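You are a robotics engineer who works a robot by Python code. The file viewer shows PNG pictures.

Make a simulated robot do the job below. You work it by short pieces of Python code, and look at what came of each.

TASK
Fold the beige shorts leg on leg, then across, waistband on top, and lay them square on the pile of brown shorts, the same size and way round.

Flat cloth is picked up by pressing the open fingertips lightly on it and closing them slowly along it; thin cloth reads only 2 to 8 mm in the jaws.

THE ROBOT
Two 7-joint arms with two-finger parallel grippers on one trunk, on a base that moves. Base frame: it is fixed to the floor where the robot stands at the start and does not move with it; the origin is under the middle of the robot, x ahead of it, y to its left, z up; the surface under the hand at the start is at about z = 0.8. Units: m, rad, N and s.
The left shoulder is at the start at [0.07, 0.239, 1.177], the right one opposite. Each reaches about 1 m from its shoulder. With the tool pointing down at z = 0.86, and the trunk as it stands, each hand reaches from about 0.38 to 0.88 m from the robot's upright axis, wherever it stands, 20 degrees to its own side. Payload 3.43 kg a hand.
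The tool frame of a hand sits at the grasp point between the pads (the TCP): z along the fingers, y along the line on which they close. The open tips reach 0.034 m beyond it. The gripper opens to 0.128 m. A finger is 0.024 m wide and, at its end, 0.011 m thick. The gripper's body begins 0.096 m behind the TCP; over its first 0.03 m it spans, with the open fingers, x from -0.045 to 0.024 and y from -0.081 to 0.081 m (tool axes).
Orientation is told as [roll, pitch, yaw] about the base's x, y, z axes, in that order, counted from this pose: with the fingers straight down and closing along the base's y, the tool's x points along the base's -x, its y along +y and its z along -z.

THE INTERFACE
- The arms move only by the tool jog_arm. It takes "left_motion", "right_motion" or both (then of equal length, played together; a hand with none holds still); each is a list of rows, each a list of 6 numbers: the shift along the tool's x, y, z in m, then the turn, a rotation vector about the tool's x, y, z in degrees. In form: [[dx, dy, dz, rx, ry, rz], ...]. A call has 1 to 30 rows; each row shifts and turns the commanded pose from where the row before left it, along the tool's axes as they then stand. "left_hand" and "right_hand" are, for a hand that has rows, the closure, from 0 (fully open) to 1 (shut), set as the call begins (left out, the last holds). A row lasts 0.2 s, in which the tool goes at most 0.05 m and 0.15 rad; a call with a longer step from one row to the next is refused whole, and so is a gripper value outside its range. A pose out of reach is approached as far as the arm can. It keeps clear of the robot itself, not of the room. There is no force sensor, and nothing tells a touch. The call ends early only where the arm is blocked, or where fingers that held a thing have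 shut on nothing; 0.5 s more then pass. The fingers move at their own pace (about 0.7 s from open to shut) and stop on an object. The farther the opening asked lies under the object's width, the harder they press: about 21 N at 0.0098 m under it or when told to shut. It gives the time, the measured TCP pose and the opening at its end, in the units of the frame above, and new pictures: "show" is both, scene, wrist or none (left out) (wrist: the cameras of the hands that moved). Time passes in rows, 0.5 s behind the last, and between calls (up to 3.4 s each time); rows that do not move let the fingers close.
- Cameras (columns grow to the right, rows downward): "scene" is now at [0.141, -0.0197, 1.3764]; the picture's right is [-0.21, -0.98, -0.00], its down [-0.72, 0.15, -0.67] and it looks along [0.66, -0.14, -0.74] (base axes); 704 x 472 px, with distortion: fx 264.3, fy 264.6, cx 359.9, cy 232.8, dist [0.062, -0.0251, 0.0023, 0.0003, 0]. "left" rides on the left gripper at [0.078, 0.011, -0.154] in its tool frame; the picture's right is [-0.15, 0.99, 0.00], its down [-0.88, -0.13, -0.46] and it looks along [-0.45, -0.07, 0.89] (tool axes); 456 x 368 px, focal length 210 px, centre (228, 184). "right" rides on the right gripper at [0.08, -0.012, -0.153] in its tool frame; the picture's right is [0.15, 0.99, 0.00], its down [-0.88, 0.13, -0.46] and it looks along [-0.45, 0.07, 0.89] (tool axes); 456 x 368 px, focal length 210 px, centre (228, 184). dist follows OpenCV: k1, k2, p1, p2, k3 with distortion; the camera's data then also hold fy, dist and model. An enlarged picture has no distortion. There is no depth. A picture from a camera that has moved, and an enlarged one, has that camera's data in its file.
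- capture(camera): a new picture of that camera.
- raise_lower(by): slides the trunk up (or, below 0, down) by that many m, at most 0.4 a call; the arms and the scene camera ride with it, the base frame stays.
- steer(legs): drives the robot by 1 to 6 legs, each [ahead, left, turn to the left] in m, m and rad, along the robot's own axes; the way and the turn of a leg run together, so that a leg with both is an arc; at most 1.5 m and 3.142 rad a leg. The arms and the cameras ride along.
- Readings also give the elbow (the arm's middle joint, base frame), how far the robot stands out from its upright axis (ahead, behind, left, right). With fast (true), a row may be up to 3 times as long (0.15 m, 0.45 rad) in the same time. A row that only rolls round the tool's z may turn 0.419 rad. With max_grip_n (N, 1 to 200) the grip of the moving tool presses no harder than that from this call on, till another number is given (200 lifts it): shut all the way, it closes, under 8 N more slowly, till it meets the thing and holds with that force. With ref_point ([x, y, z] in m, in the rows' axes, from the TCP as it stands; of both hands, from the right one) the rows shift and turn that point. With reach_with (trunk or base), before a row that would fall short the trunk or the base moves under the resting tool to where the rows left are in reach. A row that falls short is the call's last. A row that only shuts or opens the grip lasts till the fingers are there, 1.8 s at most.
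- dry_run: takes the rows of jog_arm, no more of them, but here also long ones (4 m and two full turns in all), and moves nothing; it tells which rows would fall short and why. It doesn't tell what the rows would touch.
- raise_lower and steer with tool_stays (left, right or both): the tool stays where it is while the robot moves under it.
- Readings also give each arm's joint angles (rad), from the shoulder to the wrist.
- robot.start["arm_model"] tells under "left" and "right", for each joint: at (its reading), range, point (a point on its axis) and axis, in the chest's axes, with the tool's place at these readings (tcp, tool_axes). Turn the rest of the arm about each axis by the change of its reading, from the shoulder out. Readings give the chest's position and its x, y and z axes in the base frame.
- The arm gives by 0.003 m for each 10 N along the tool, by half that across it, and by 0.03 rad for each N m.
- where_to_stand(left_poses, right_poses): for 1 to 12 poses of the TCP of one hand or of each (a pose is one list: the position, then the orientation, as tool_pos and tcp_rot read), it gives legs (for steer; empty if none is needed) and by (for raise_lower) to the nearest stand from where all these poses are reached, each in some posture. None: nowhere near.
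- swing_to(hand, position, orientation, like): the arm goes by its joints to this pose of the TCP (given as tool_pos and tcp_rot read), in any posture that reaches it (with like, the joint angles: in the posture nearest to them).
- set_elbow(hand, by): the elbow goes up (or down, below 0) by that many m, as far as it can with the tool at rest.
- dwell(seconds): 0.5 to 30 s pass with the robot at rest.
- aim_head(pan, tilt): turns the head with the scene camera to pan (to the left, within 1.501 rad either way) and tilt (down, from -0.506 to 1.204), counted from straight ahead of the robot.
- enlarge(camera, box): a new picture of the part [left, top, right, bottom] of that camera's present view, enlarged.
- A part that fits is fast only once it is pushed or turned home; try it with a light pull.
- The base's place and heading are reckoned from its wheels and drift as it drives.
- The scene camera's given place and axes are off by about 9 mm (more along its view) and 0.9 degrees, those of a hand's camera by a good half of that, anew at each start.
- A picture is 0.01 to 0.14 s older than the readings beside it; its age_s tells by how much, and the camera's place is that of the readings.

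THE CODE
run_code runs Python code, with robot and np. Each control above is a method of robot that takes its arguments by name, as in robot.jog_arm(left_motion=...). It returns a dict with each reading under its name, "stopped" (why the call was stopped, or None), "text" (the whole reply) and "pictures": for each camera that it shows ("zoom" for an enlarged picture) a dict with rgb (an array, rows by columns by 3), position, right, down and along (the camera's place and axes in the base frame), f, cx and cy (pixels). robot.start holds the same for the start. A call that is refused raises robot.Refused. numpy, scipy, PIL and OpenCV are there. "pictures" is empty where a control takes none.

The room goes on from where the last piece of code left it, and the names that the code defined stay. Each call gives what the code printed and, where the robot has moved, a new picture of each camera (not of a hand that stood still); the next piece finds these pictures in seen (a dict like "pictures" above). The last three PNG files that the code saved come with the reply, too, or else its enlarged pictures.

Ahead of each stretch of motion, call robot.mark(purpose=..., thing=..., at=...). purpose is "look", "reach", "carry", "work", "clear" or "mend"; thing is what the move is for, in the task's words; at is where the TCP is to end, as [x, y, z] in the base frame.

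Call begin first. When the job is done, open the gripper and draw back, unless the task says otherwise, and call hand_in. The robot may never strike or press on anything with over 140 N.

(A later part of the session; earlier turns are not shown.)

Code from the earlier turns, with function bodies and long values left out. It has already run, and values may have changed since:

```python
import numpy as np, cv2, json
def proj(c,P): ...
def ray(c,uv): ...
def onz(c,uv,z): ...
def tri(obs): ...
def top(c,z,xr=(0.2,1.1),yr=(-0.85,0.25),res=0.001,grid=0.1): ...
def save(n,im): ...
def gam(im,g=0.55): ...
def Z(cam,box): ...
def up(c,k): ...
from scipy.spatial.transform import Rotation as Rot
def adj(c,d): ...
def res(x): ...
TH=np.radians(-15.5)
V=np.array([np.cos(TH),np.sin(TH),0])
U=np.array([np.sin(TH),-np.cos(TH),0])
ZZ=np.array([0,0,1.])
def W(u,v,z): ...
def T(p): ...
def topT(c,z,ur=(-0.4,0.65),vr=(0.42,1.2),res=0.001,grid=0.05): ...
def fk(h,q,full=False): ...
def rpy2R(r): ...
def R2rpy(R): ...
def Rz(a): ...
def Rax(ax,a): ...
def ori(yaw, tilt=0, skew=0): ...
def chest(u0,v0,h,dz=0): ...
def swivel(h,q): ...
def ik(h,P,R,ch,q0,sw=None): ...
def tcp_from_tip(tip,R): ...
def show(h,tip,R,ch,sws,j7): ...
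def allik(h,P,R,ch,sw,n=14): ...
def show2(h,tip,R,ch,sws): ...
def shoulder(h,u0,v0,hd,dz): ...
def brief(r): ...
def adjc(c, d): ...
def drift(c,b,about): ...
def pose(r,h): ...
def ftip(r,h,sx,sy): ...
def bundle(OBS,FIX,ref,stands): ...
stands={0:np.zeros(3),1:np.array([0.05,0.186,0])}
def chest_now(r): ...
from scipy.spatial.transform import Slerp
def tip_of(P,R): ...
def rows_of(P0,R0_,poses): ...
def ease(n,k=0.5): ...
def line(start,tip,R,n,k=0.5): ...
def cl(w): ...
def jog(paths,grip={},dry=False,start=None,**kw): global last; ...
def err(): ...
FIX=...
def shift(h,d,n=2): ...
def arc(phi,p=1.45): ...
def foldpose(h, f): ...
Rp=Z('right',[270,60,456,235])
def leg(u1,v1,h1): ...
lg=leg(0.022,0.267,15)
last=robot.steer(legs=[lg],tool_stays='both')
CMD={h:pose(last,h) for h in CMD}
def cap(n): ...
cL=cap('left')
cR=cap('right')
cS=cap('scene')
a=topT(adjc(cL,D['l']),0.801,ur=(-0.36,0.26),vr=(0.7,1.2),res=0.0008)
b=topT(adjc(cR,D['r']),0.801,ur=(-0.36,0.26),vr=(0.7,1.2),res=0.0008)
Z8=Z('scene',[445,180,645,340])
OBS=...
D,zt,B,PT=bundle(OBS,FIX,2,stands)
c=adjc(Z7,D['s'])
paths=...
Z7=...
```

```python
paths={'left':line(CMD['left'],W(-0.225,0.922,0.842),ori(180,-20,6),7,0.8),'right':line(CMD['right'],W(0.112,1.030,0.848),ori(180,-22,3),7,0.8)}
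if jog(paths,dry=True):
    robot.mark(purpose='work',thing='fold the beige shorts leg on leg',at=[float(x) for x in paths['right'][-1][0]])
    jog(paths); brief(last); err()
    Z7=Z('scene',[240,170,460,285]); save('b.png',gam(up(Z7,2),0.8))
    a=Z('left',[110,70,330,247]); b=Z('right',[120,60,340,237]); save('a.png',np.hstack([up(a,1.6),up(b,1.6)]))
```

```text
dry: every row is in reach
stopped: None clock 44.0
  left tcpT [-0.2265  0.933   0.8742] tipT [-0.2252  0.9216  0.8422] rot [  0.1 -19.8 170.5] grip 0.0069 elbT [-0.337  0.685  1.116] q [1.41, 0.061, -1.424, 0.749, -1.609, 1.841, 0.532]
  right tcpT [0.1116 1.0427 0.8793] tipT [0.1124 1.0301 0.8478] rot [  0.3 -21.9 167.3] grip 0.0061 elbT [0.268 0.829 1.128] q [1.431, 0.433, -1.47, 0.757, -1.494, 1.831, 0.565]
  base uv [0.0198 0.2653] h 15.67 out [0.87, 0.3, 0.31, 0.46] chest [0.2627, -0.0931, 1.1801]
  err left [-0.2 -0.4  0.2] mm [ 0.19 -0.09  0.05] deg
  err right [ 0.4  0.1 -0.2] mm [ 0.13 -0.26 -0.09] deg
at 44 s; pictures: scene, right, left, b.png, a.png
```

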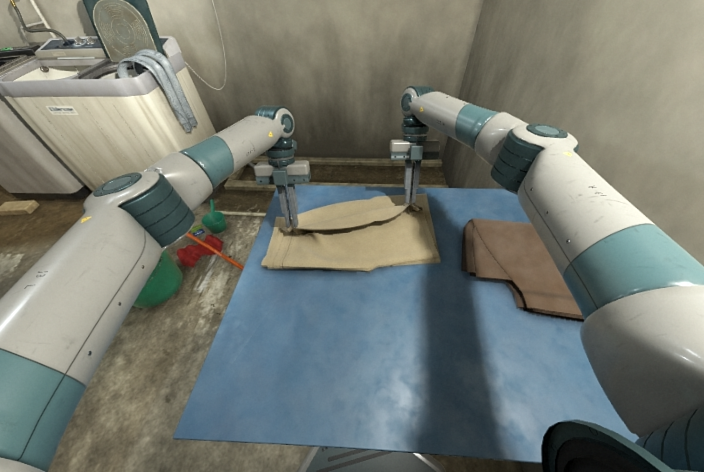

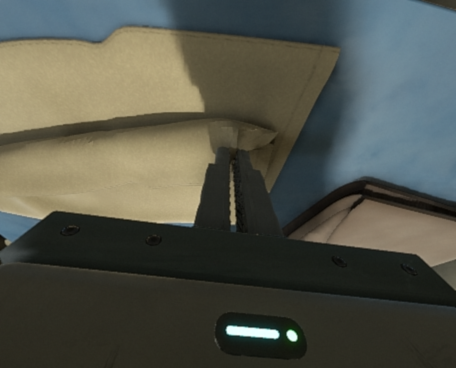

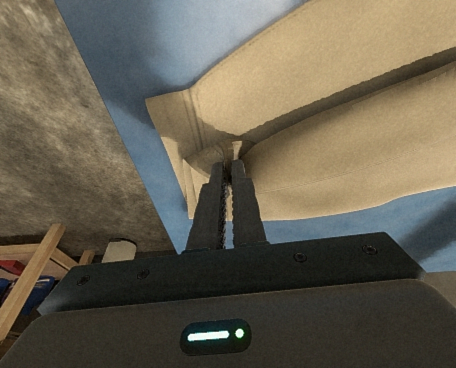

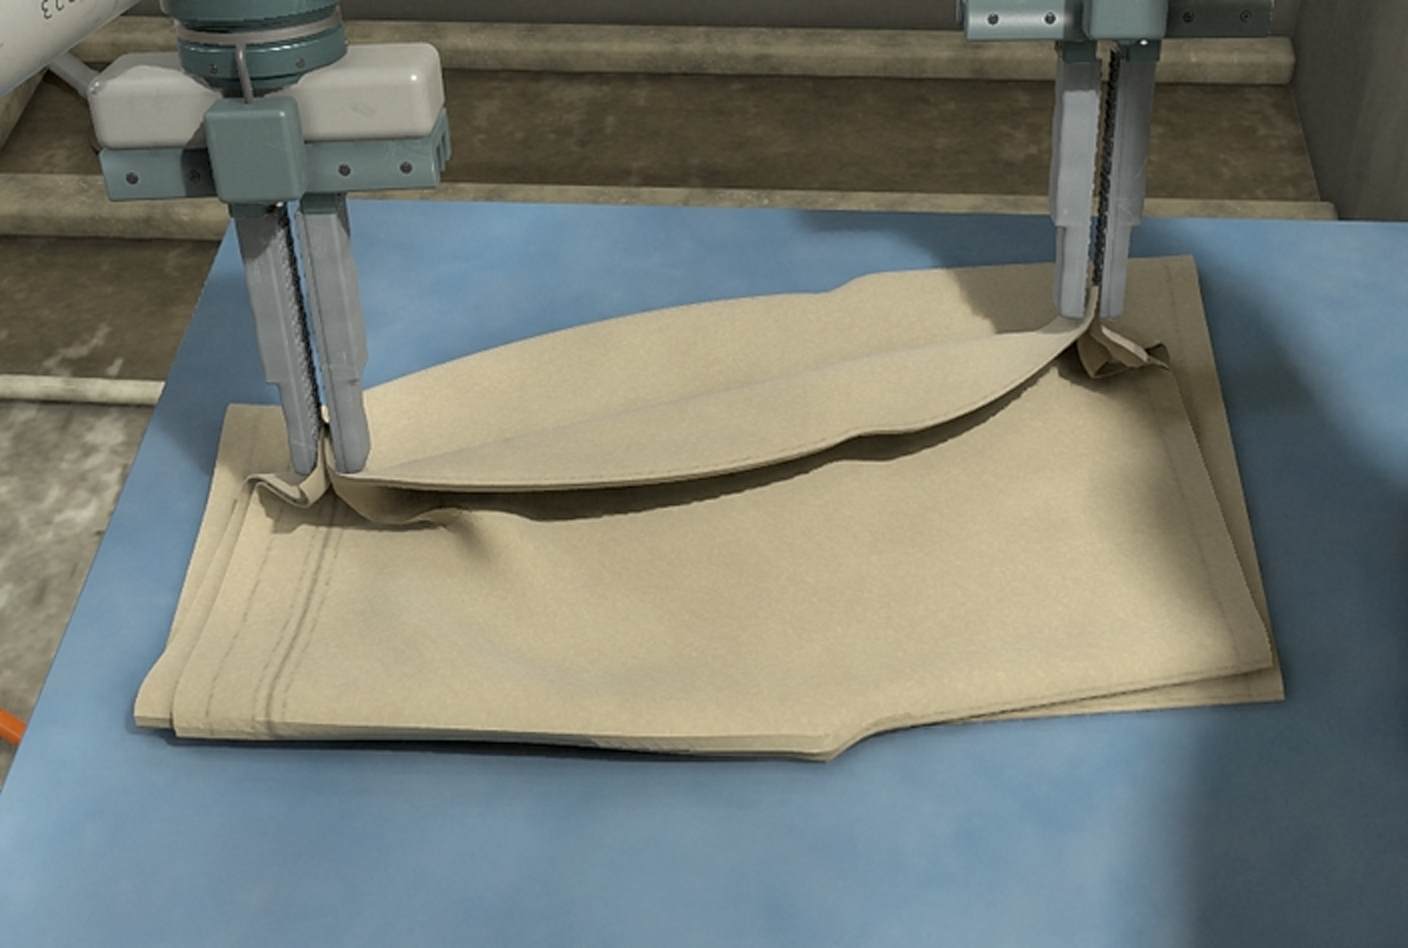

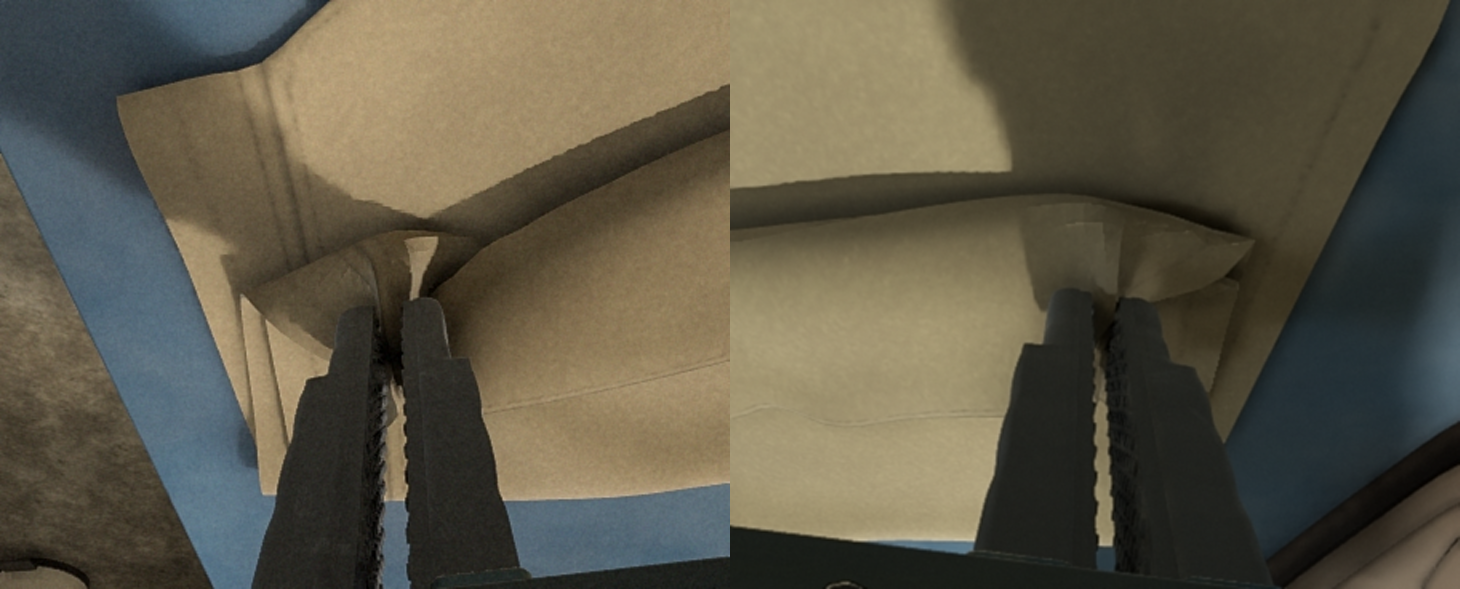

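```python
jog({'left':shift('left',-U*0.010-ZZ*0.004,4),'right':[CMD['right']]+shift('right',U*0.012-V*0.006-ZZ*0.006,3)},{'left':0.06}); print(last['stopped'],last['left_grip_width'],last['right_grip_width'])
Za=Z('scene',[240,170,460,285])
jog({'right':shift('right',U*0.010,3)},{'right':0.06}); brief(last)
Z7=Z('scene',[240,170,460,285]); save('b.png',gam(np.vstack([up(Za,1.7),up(Z7,1.7)]),0.8))
a=Z('left',[110,70,330,247]); b=Z('right',[120,60,340,237]); save('a.png',np.hstack([up(a,1.6),up(b,1.6)]))
```

```text
None 0.0595 0.0061
stopped: None clock 47.5
  left tcpT [-0.236   0.933   0.8702] tipT [-0.2348  0.9215  0.8382] rot [  0.  -19.9 170.5] grip 0.0595 elbT [-0.341  0.684  1.115] q [1.407, 0.07, -1.429, 0.74, -1.613, 1.838, 0.513]
  right tcpT [0.1338 1.0364 0.8733] tipT [0.1345 1.0236 0.8418] rot [  0.1 -22.  167.4] grip 0.0597 elbT [0.295 0.825 1.124] q [1.417, 0.492, -1.466, 0.833, -1.491, 1.824, 0.576]
  base uv [0.0198 0.2653] h 15.67 out [0.86, 0.3, 0.32, 0.48] chest [0.2628, -0.0933, 1.1801]
at 48 s; pictures: scene, right, left, b.png, a.png
```

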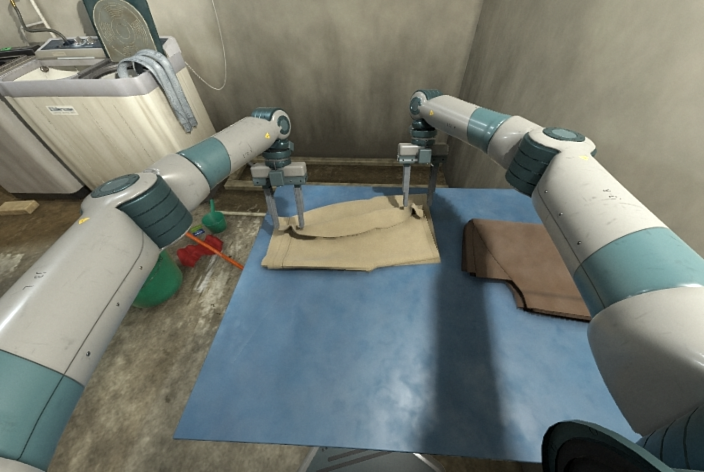

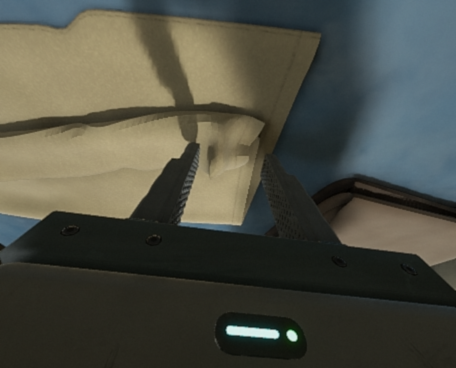

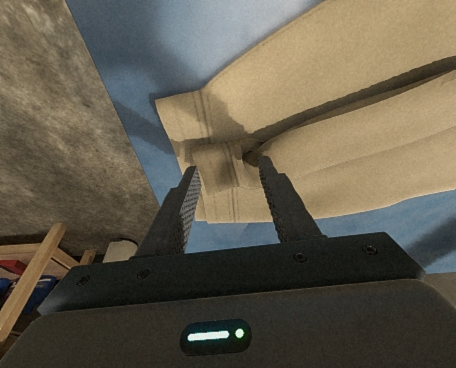

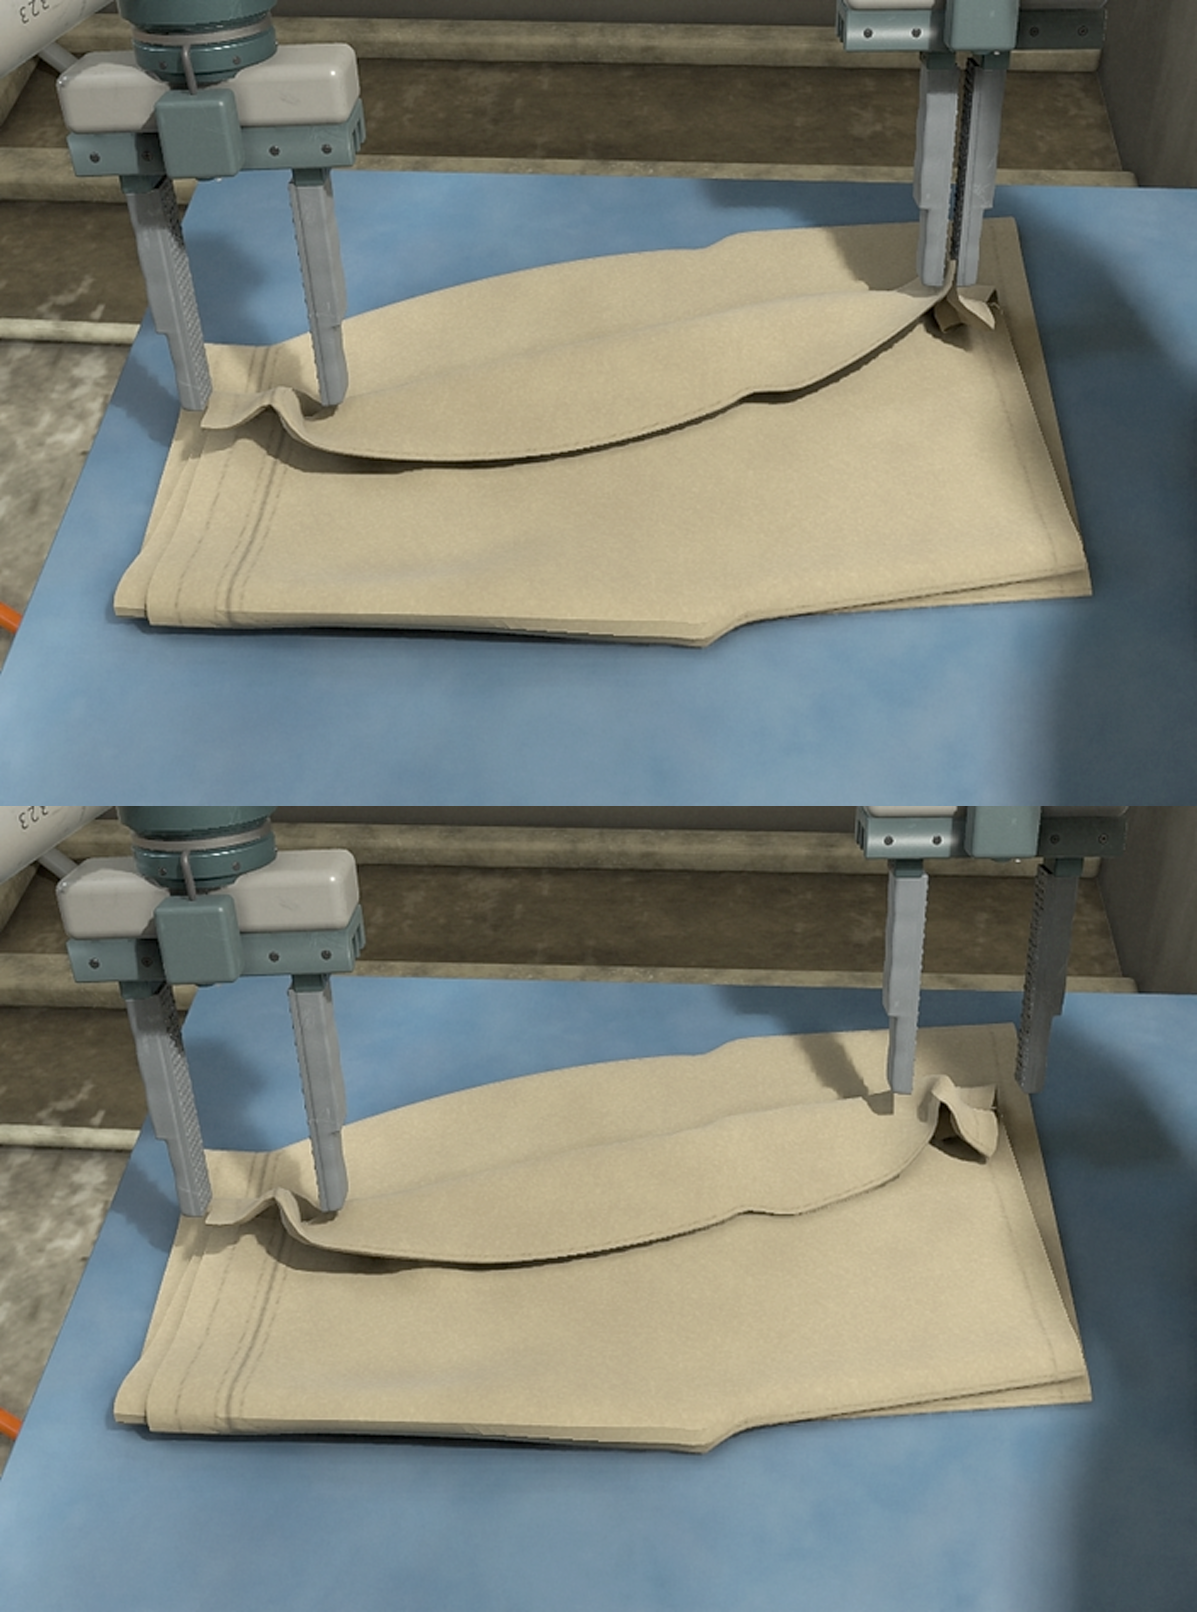

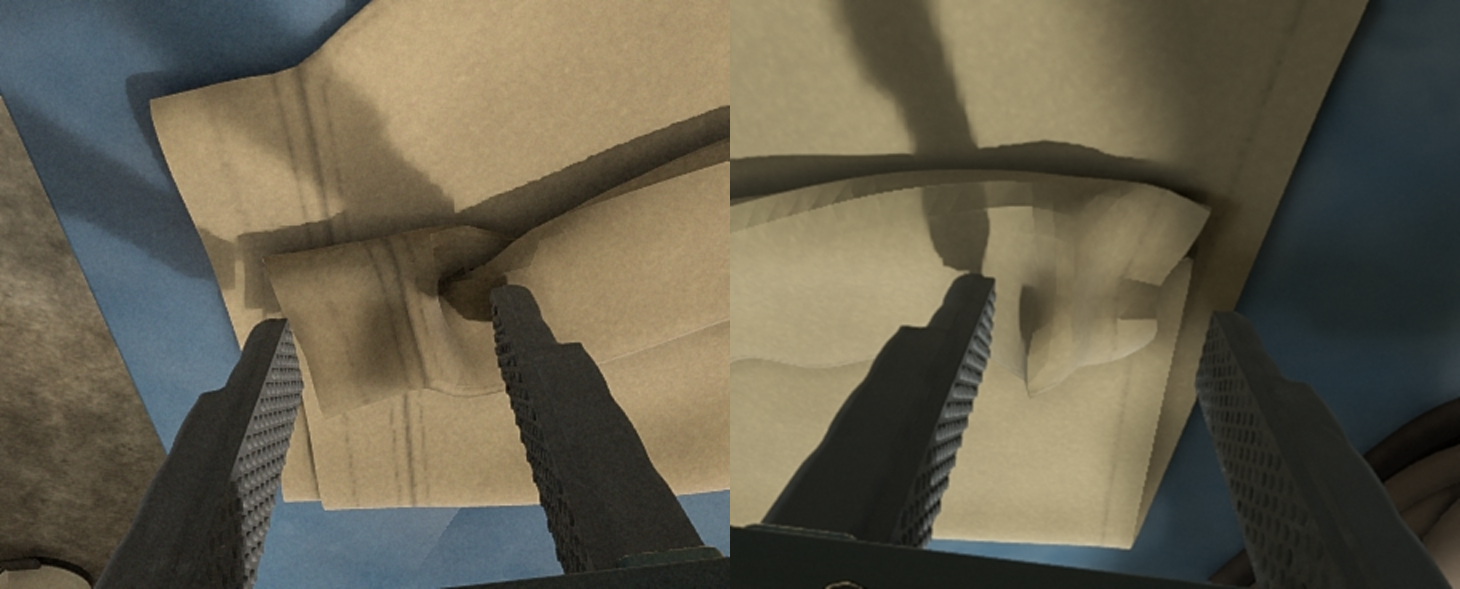

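```python
cL=cap('left'); cR=cap('right')
a=topT(adjc(Z7,D['s']),0.812,ur=(-0.34,0.22),vr=(0.76,1.16),res=0.0007,grid=0.05)
b=topT(adjc(cL,D['l']),0.812,ur=(-0.34,0.22),vr=(0.76,1.16),res=0.0007); c=topT(adjc(cR,D['r']),0.812,ur=(-0.34,0.22),vr=(0.76,1.16),res=0.0007)
d=topT(adjc(Z7,D['s']),0.801,ur=(-0.34,0.22),vr=(0.76,1.16),res=0.0007,grid=0.05)
save('a.png',gam(np.vstack([np.hstack([a,d]),np.hstack([b,c])]),0.85))
```

```text
at 48 s; pictures: a.png
```

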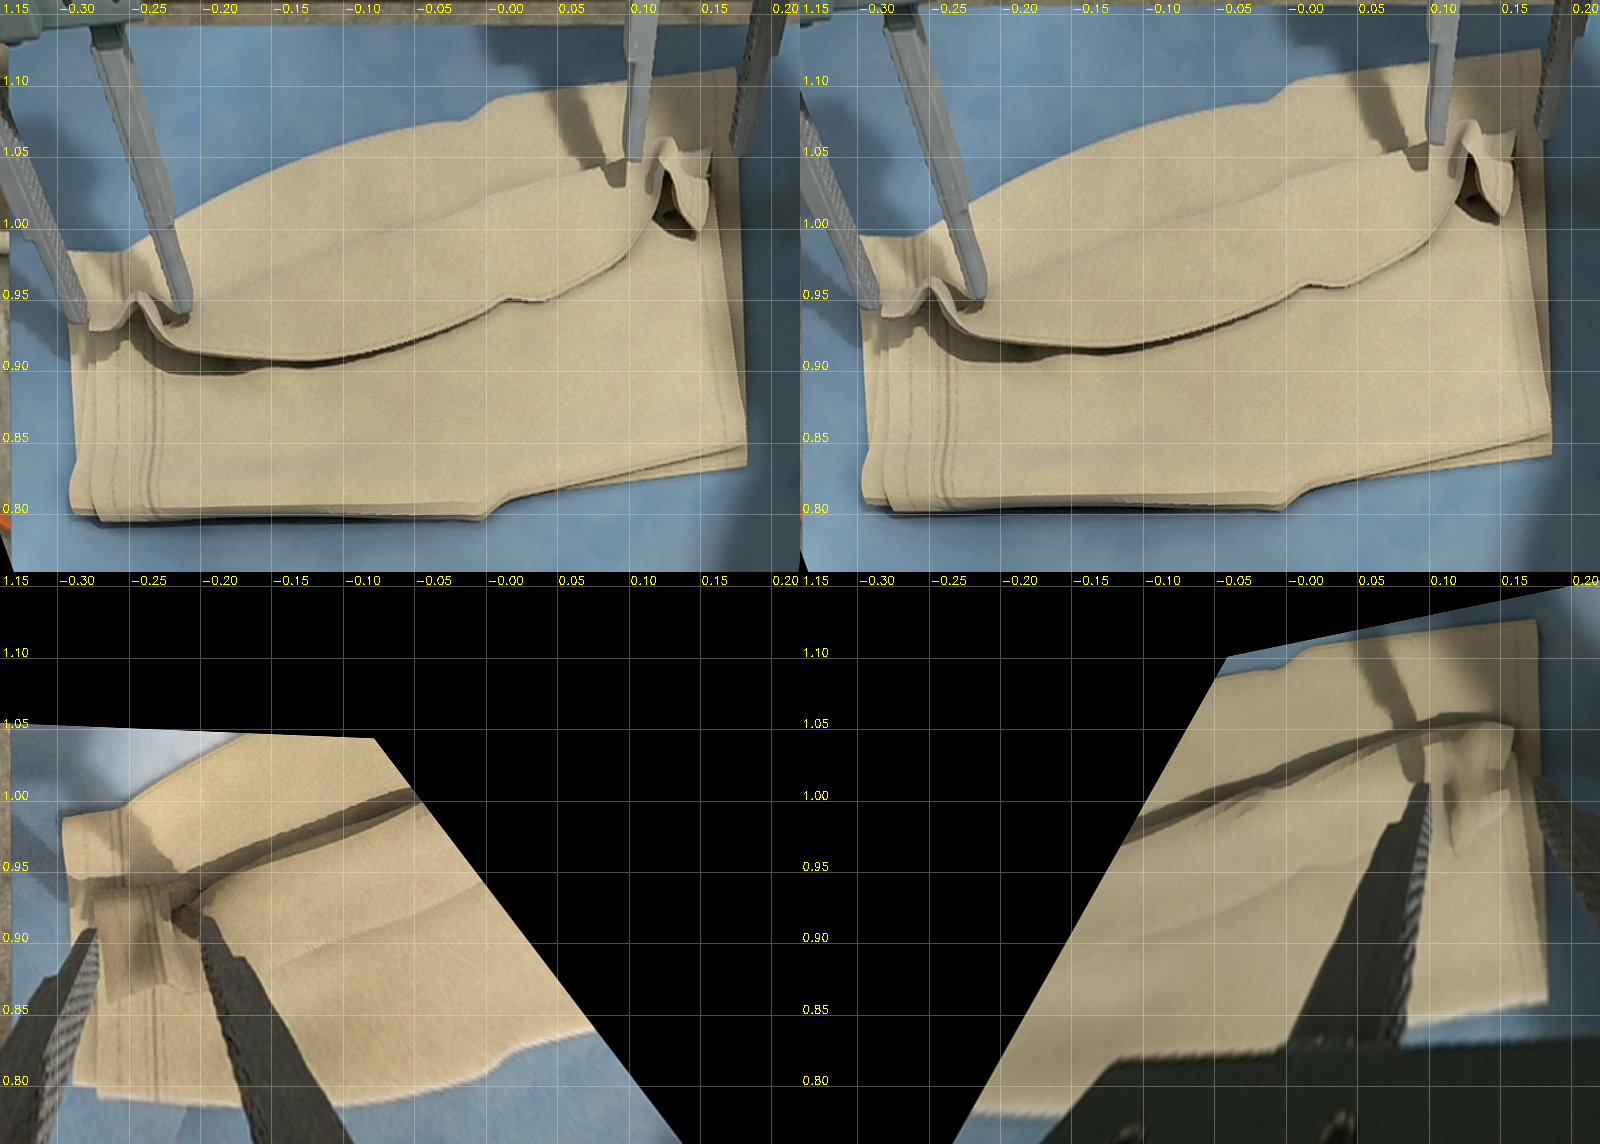

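```python
def spline(start,keys,n,k=0.6):
    # smooth path of the fingertip through keys [(tip,R),...]
    from scipy.interpolate import PchipInterpolator
    tips=np.array([tip_of(*start)]+[a for a,_ in keys]); Rs=Rot.from_matrix(np.array([start[1]]+[b for _,b in keys]))
    seg=np.linalg.norm(np.diff(tips,axis=0),axis=1)+0.15*np.array([(Rs[i+1]*Rs[i].inv()).magnitude() for i in range(len(keys))])+1e-6
    t=np.r_[0,np.cumsum(seg)]; t/=t[-1]
    f=PchipInterpolator(t,np.array([T(p) for p in tips])); sl=Slerp(t,Rs); out=[]
    for s in np.clip(ease(n,k),0,1):
        R=sl(s).as_matrix(); out.append((tcp_from_tip(W(*f(s)),R),R))
    return out
paths={'left':spline(CMD['left'],[(W(-0.228,0.915,0.868),ori(180,-15,7)),(W(-0.185,0.866,0.858),ori(180,-3,8)),(W(-0.175,0.866,0.811),ori(180,0,8))],12),
       'right':spline(CMD['right'],[(W(0.125,1.012,0.870),ori(180,-17,5)),(W(0.065,0.94,0.855),ori(180,-3,14)),(W(0.055,0.937,0.8095),ori(180,0,15))],12)}
if jog(paths,dry=True):
    robot.mark(purpose='mend',thing='beige shorts, smooth out the turned-back side edge',at=[float(x) for x in paths['right'][-1][0]])
    jog({h:p[:4] for h,p in paths.items()}) if False else None
    jog(paths,{'left':0.128,'right':0.128}); brief(last); err()
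    Z7=Z('scene',[240,170,460,285]); save('b.png',gam(up(Z7,2),0.8))
```

```text
dry: every row is in reach
stopped: None clock 51.1
  left tcpT [-0.1753  0.8654  0.8446] tipT [-0.1752  0.8653  0.8106] rot [  0.   -0.2 172.4] grip 0.1279 elbT [-0.431  0.64   1.078] q [1.314, 0.298, -1.447, 1.545, -1.819, 1.609, 1.091]
  right tcpT [0.0559 0.9366 0.8434] tipT [0.056  0.9365 0.8094] rot [  0.   -0.2 179.3] grip 0.1279 elbT [0.369 0.804 1.101] q [1.339, 0.667, -1.482, 1.672, -1.759, 1.534, 1.014]
  base uv [0.0198 0.2653] h 15.67 out [0.73, 0.3, 0.4, 0.56] chest [0.2619, -0.0931, 1.1802]
  err left [-0.2 -0.7 -0.4] mm [-0.17 -0.02 -0.1 ] deg
  err right [ 1.  -0.5 -0.1] mm [-0.22 -0.06 -0.22] deg
at 51 s; pictures: scene, right, left, b.png
```

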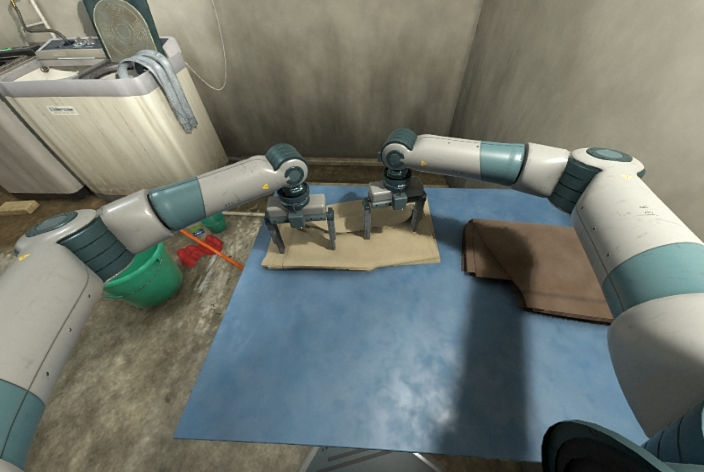

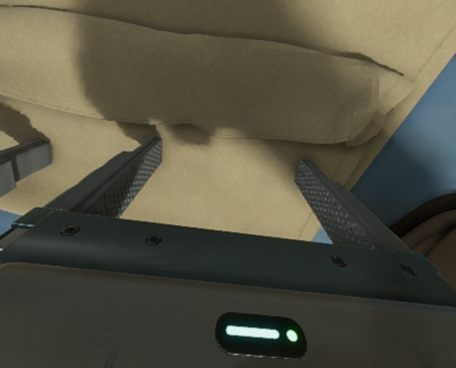

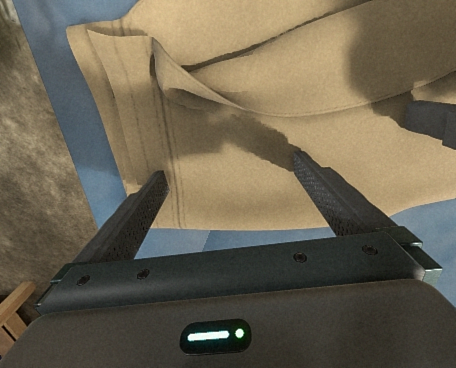

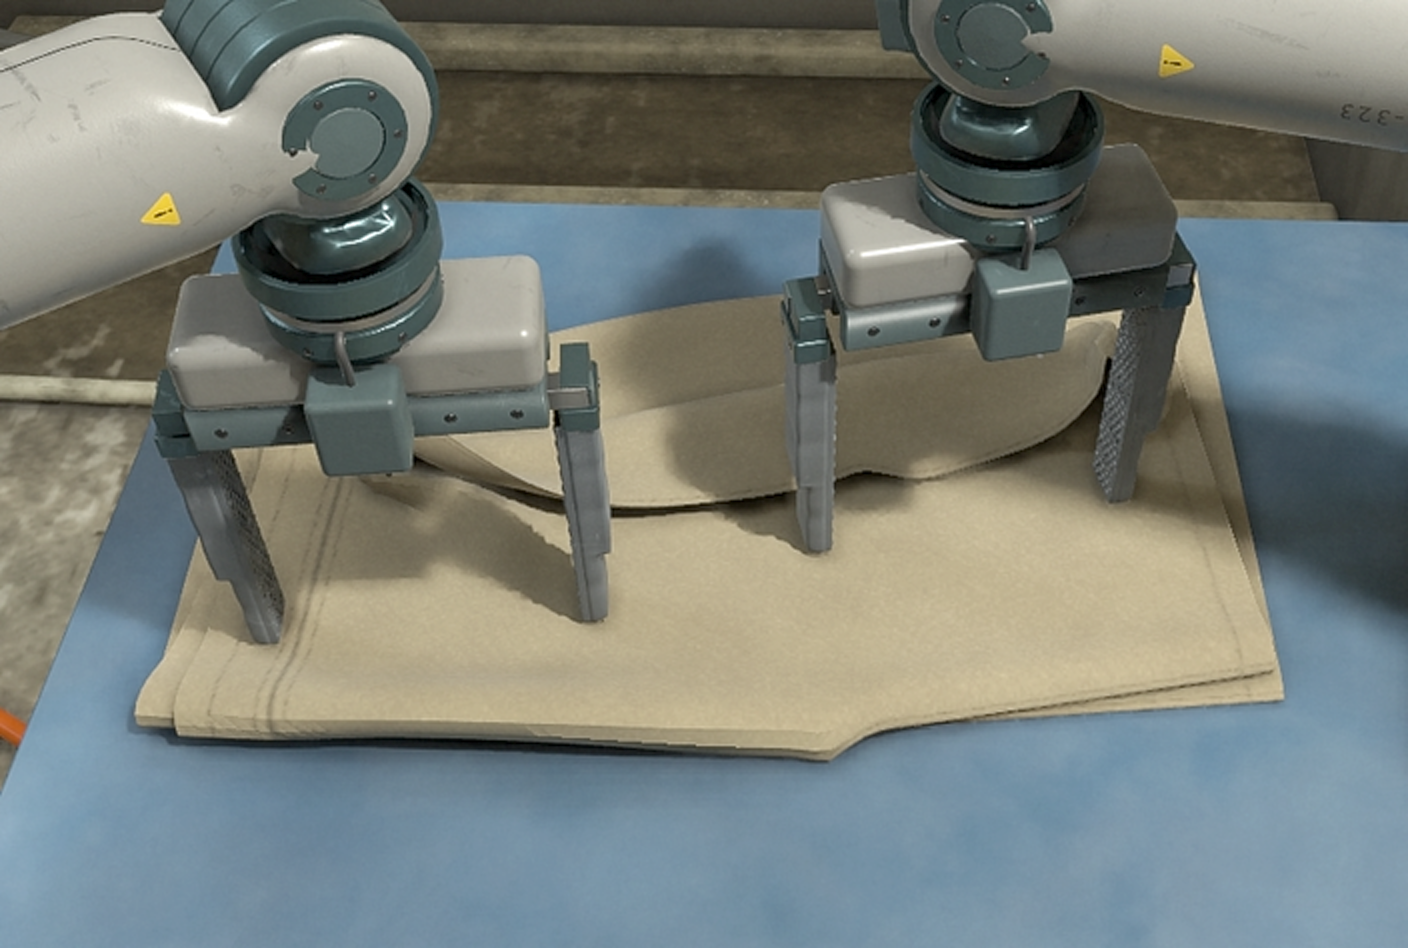

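```python
paths={'left':spline(CMD['left'],[(W(-0.175,0.885,0.8135),ori(180,0,10)),(W(-0.173,0.975,0.8145),ori(180,0,16)),(W(-0.17,1.025,0.828),ori(180,4,16))],13),
       'right':spline(CMD['right'],[(W(0.055,0.957,0.8108),ori(180,0,15)),(W(0.055,1.045,0.8125),ori(180,0,15)),(W(0.055,1.09,0.826),ori(180,2,12))],13)}
if jog(paths,dry=True):
    robot.mark(purpose='mend',thing='beige shorts, smooth out the turned-back side edge',at=[float(x) for x in paths['right'][-1][0]])
    jog(paths); brief(last); err()
    Z7=Z('scene',[240,170,460,285]); save('b.png',gam(up(Z7,2),0.8))
```

```text
dry: every row is in reach
stopped: None clock 55.0
  left tcpT [-0.1693  1.0227  0.8619] tipT [-0.1698  1.0249  0.828 ] rot [   0.1    3.9 -179.5] grip 0.1279 elbT [-0.302  0.692  1.115] q [1.407, -0.023, -1.433, 0.775, -1.836, 1.499, 0.796]
  right tcpT [0.0562 1.0891 0.8595] tipT [0.0559 1.0903 0.8255] rot [  0.    2.  176.5] grip 0.1279 elbT [0.286 0.825 1.119] q [1.403, 0.471, -1.454, 1.038, -1.744, 1.499, 0.627]
  base uv [0.0198 0.2653] h 15.67 out [0.87, 0.3, 0.3, 0.48] chest [0.2627, -0.0934, 1.1802]
  err left [ 0.2 -0.1 -0. ] mm [-0.07 -0.14 -0.02] deg
  err right [ 0.9  0.3 -0.5] mm [0.01 0.   0.03] deg
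at 55 s; pictures: scene, right, left, b.png
```

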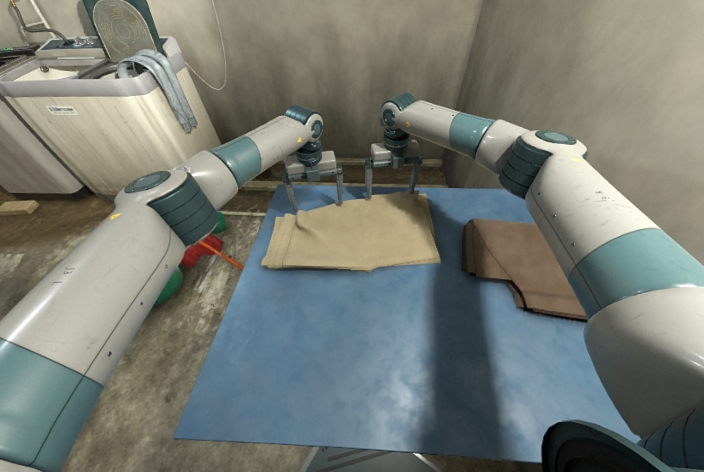

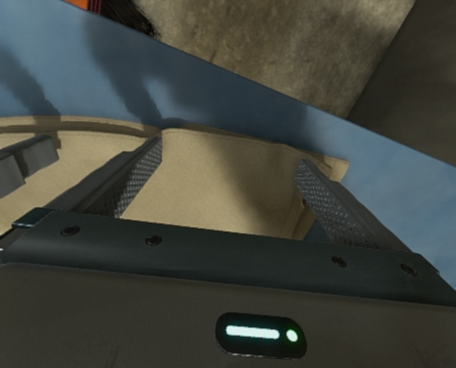

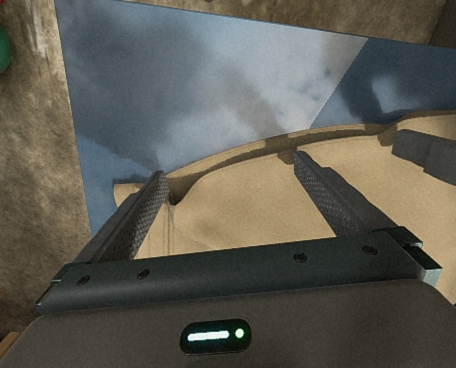

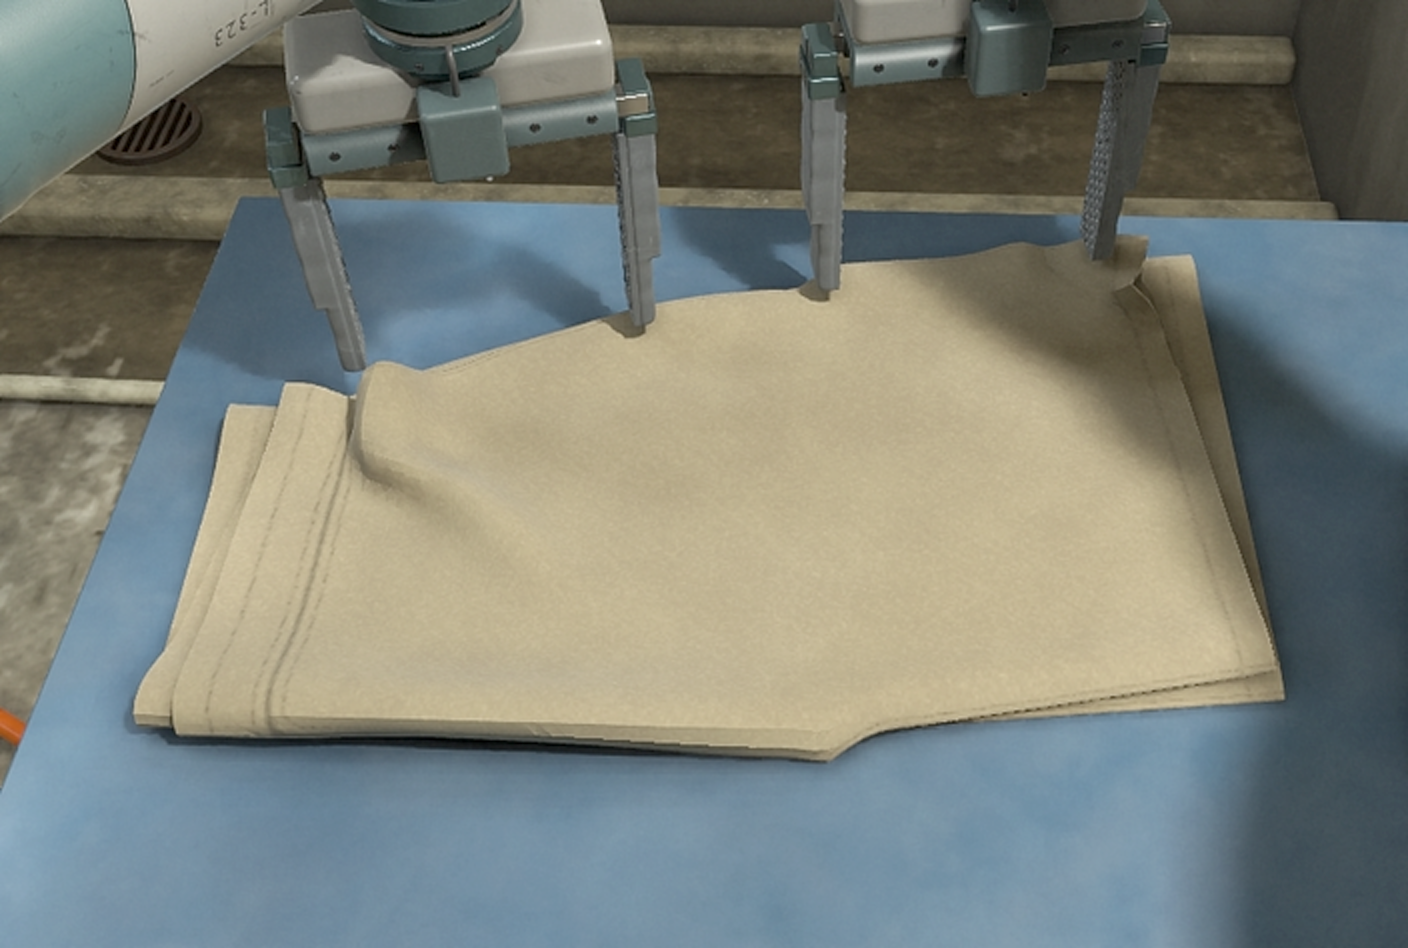

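```python
paths={'left':spline(CMD['left'],[(W(-0.168,1.025,0.875),ori(180,6,14)),(W(-0.15,1.025,0.89),ori(180,7,10)),(W(-0.03,1.03,0.885),ori(180,10,0))],13),
       'right':spline(CMD['right'],[(W(0.055,1.085,0.875),ori(180,2,11)),(W(0.04,0.90,0.895),ori(180,2,4)),(W(-0.016,0.835,0.885),ori(180,2,0))],13)}
# the left hand waits until the right one has drawn back
paths['left']=spline(CMD['left'],[(W(-0.168,1.025,0.88),ori(180,6,13))],6)
paths['left']+=spline(paths['left'][-1],[(W(-0.03,1.03,0.885),ori(180,10,0))],7)
for a,b in zip(paths['left'],paths['right']): print(np.round(T(b[0]-a[0]),3),end=' ')
if jog(paths,dry=True):
    robot.mark(purpose='reach',thing='beige shorts, cross-fold line',at=[float(x) for x in paths['right'][-1][0]])
    jog(paths,{'left':0.085,'right':0.085}); brief(last); err()
    Z7=Z('scene',[240,170,460,285]); save('b.png',gam(up(Z7,2),0.8))
```

```text
[0.224 0.066 0.009] [0.224 0.064 0.022] [0.223 0.06  0.023] [0.222 0.046 0.017] [0.221 0.019 0.013] [ 0.218 -0.019  0.011] [ 0.203 -0.062  0.013] [ 0.18  -0.1    0.014] [ 0.15  -0.129  0.013] [ 0.111 -0.151  0.011] [ 0.07  -0.169  0.007] [ 0.036 -0.182  0.003] [ 0.014 -0.19   0.   ] dry: every row is in reach
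stopped: None clock 58.1
  left tcpT [-0.0298  1.0244  0.9186] tipT [-0.0298  1.0303  0.8851] rot [  0.   10.1 164.4] grip 0.0848 elbT [-0.227  0.703  1.147] q [1.482, -0.202, -1.449, 0.798, -1.85, 1.475, 0.719]
  right tcpT [-0.0147  0.8336  0.919 ] tipT [-0.0148  0.8348  0.885 ] rot [ -0.1   2.1 164.6] grip 0.0855 elbT [0.322 0.821 1.13 ] q [1.429, 0.559, -1.445, 1.97, -1.705, 1.667, 1.667]
  base uv [0.0198 0.2653] h 15.67 out [0.8, 0.3, 0.31, 0.51] chest [0.262, -0.0938, 1.1792]
  err left [0.2 0.3 0.1] mm [ 0.08 -0.   -0.12] deg
  err right [ 1.2 -0.2  0. ] mm [0.12 0.11 0.11] deg
at 58 s; pictures: scene, right, left, b.png
```

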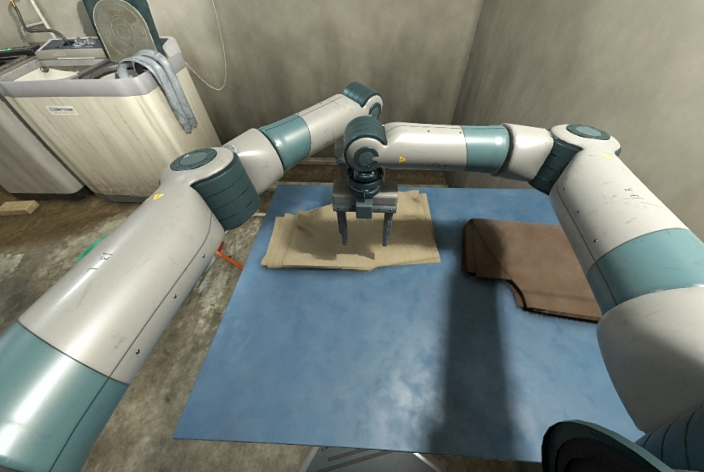

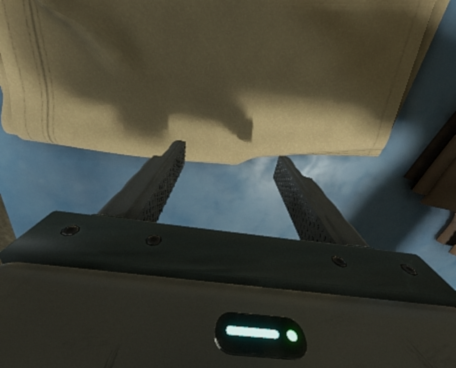

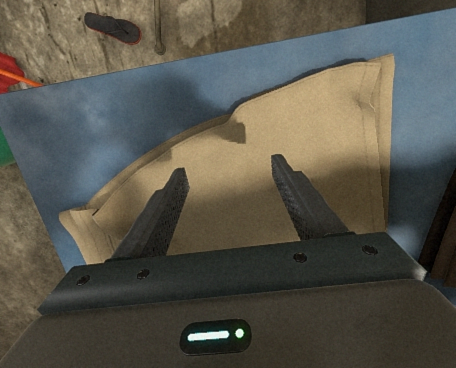

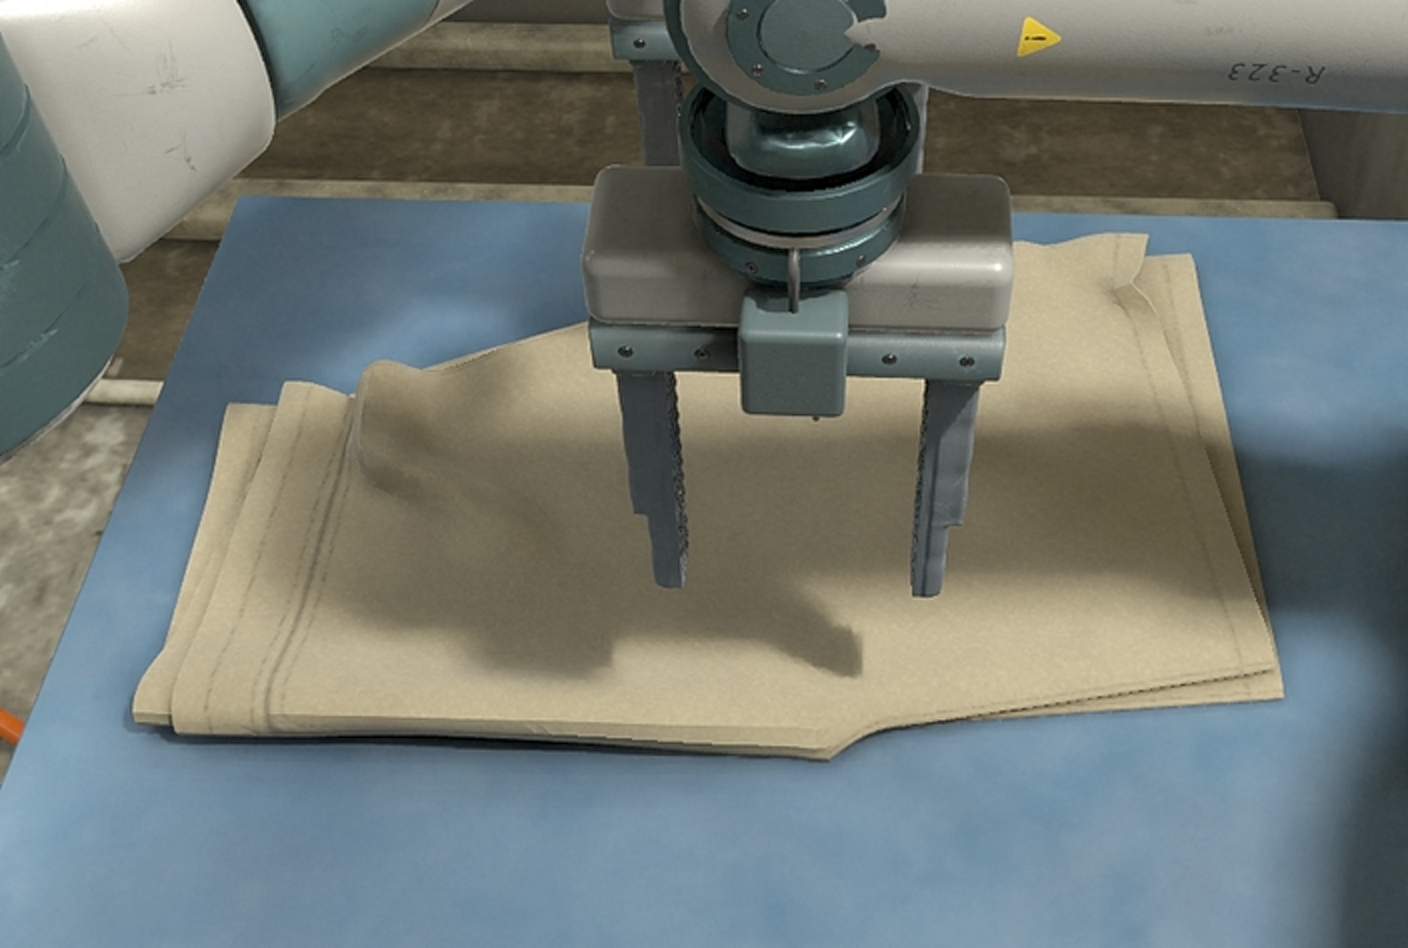

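```python
cL=cap('left'); cR=cap('right')
b=topT(adjc(cL,D['l']),0.805,ur=(-0.34,0.22),vr=(0.76,1.16),res=0.0007); c=topT(adjc(cR,D['r']),0.805,ur=(-0.34,0.22),vr=(0.76,1.16),res=0.0007)
save('a.png',gam(np.hstack([b,c]),0.7))
a=Z('left',[50,150,170,247]); b=Z('left',[170,70,290,167]); c=Z('left',[300,40,420,137])
save('b.png',gam(np.hstack([a['rgb'],b['rgb'],c['rgb']]),0.7))
```

```text
at 58 s; pictures: a.png, b.png
```

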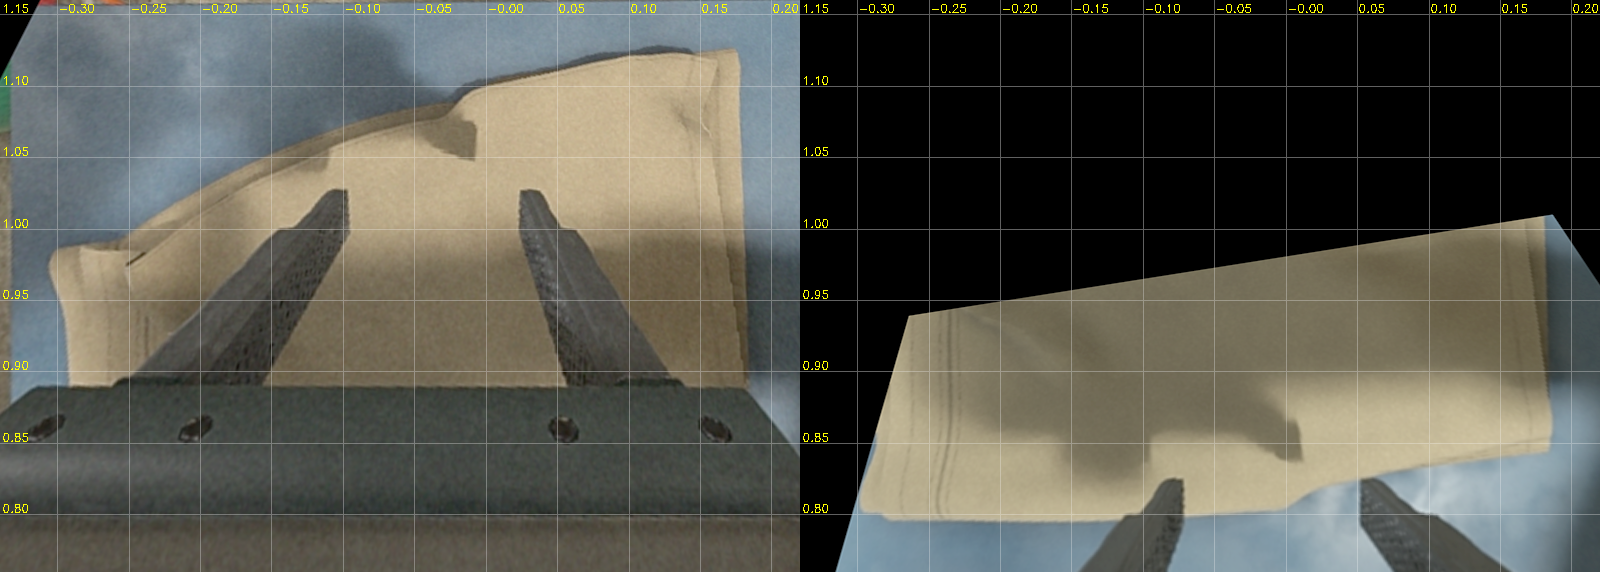

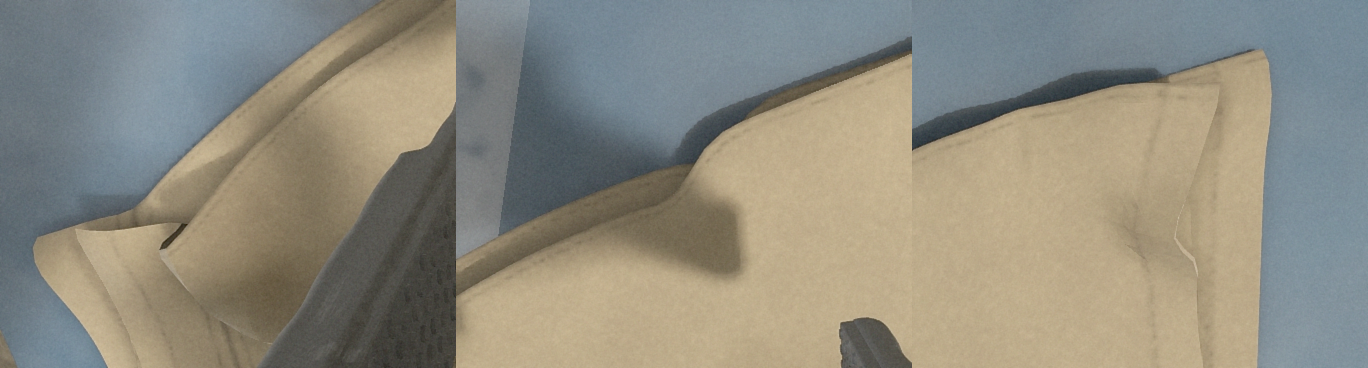

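```python
lg=leg(-0.085,0.195,-27); print(lg)
robot.mark(purpose='reach',thing='beige shorts, cross-fold line',at=[float(x) for x in CMD['right'][0]])
last=robot.steer(legs=[lg],tool_stays='both'); brief(last); err()
```

```text
[-0.08223275938771475, 0.09964282286913327, -0.7447649320975901]
stopped: None clock 64.9
  left tcpT [-0.0283  1.0248  0.9181] tipT [-0.0282  1.0307  0.8846] rot [  0.1  10.  164.6] grip 0.0848 elbT [-0.315  0.798  1.134] q [1.429, 0.663, -1.375, 1.312, -1.866, 1.562, 1.1]
  right tcpT [-0.0136  0.8347  0.9185] tipT [-0.0137  0.8359  0.8845] rot [ -0.2   2.  164.5] grip 0.0855 elbT [0.224 0.58  1.149] q [1.492, -0.251, -1.508, 1.1, -1.703, 1.581, 0.876]
  base uv [-0.0847  0.2035] h -27.07 out [0.82, 0.3, 0.56, 0.31] chest [0.2228, 0.0228, 1.1779]
  err left [ 1.8  0.7 -0.4] mm [ 0.03 -0.11  0.09] deg
  err right [ 2.3  0.9 -0.5] mm [0.01 0.23 0.  ] deg
at 65 s; pictures: scene
```

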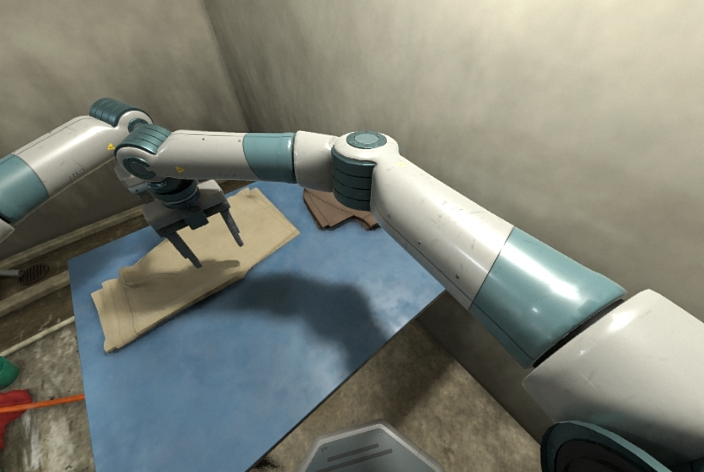

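```python
CMD={h:pose(last,h) for h in CMD}
cL2=cap('left'); cR2=cap('right'); cS2=cap('scene')
def reg(c0,c1,n,z,ur,vr):
    a=topT(adjc(c0,D[n]),z,ur=ur,vr=vr,res=0.001,grid=0); b=topT(adjc(c1,D[n]),z,ur=ur,vr=vr,res=0.001,grid=0)
    f=lambda im: cv2.GaussianBlur(np.clip((im[...,0].astype(np.float32)-im[...,2])/(im.sum(2)+20.)*10,-0.5,0.5).astype(np.float32),(0,0),2)
    M=np.eye(2,3,dtype=np.float32); cc,M=cv2.findTransformECC(f(a),f(b),M,cv2.MOTION_EUCLIDEAN,(3,100,1e-6))
    ctr=np.array([a.shape[1]/2,a.shape[0]/2]); d=M[:,:2]@ctr+M[:,2]-ctr
    return cc,'du,dv mm',d[0],-d[1],'rot',-np.degrees(np.arctan2(M[1,0],M[0,0]))
print(reg(cL,cL2,'l',0.802,(-0.1,0.22),(1.035,1.15)))
b=topT(adjc(cL2,D['l']),0.805,ur=(-0.34,0.22),vr=(0.76,1.16),res=0.0007); c=topT(adjc(cR2,D['r']),0.805,ur=(-0.34,0.22),vr=(0.76,1.16),res=0.0007)
save('a.png',gam(np.hstack([b,c]),0.7))
save('b.png',gam(topT(adjc(cS2,D['s']),0.7965,ur=(-0.4,0.7),vr=(0.35,1.2),res=0.0012),0.7))
```

```text
(0.9996022262242675, 'du,dv mm', np.float64(5.143868145532906), np.float64(-0.5923227965831757), 'rot', np.float32(-0.35538906))
at 65 s; pictures: a.png, b.png
```

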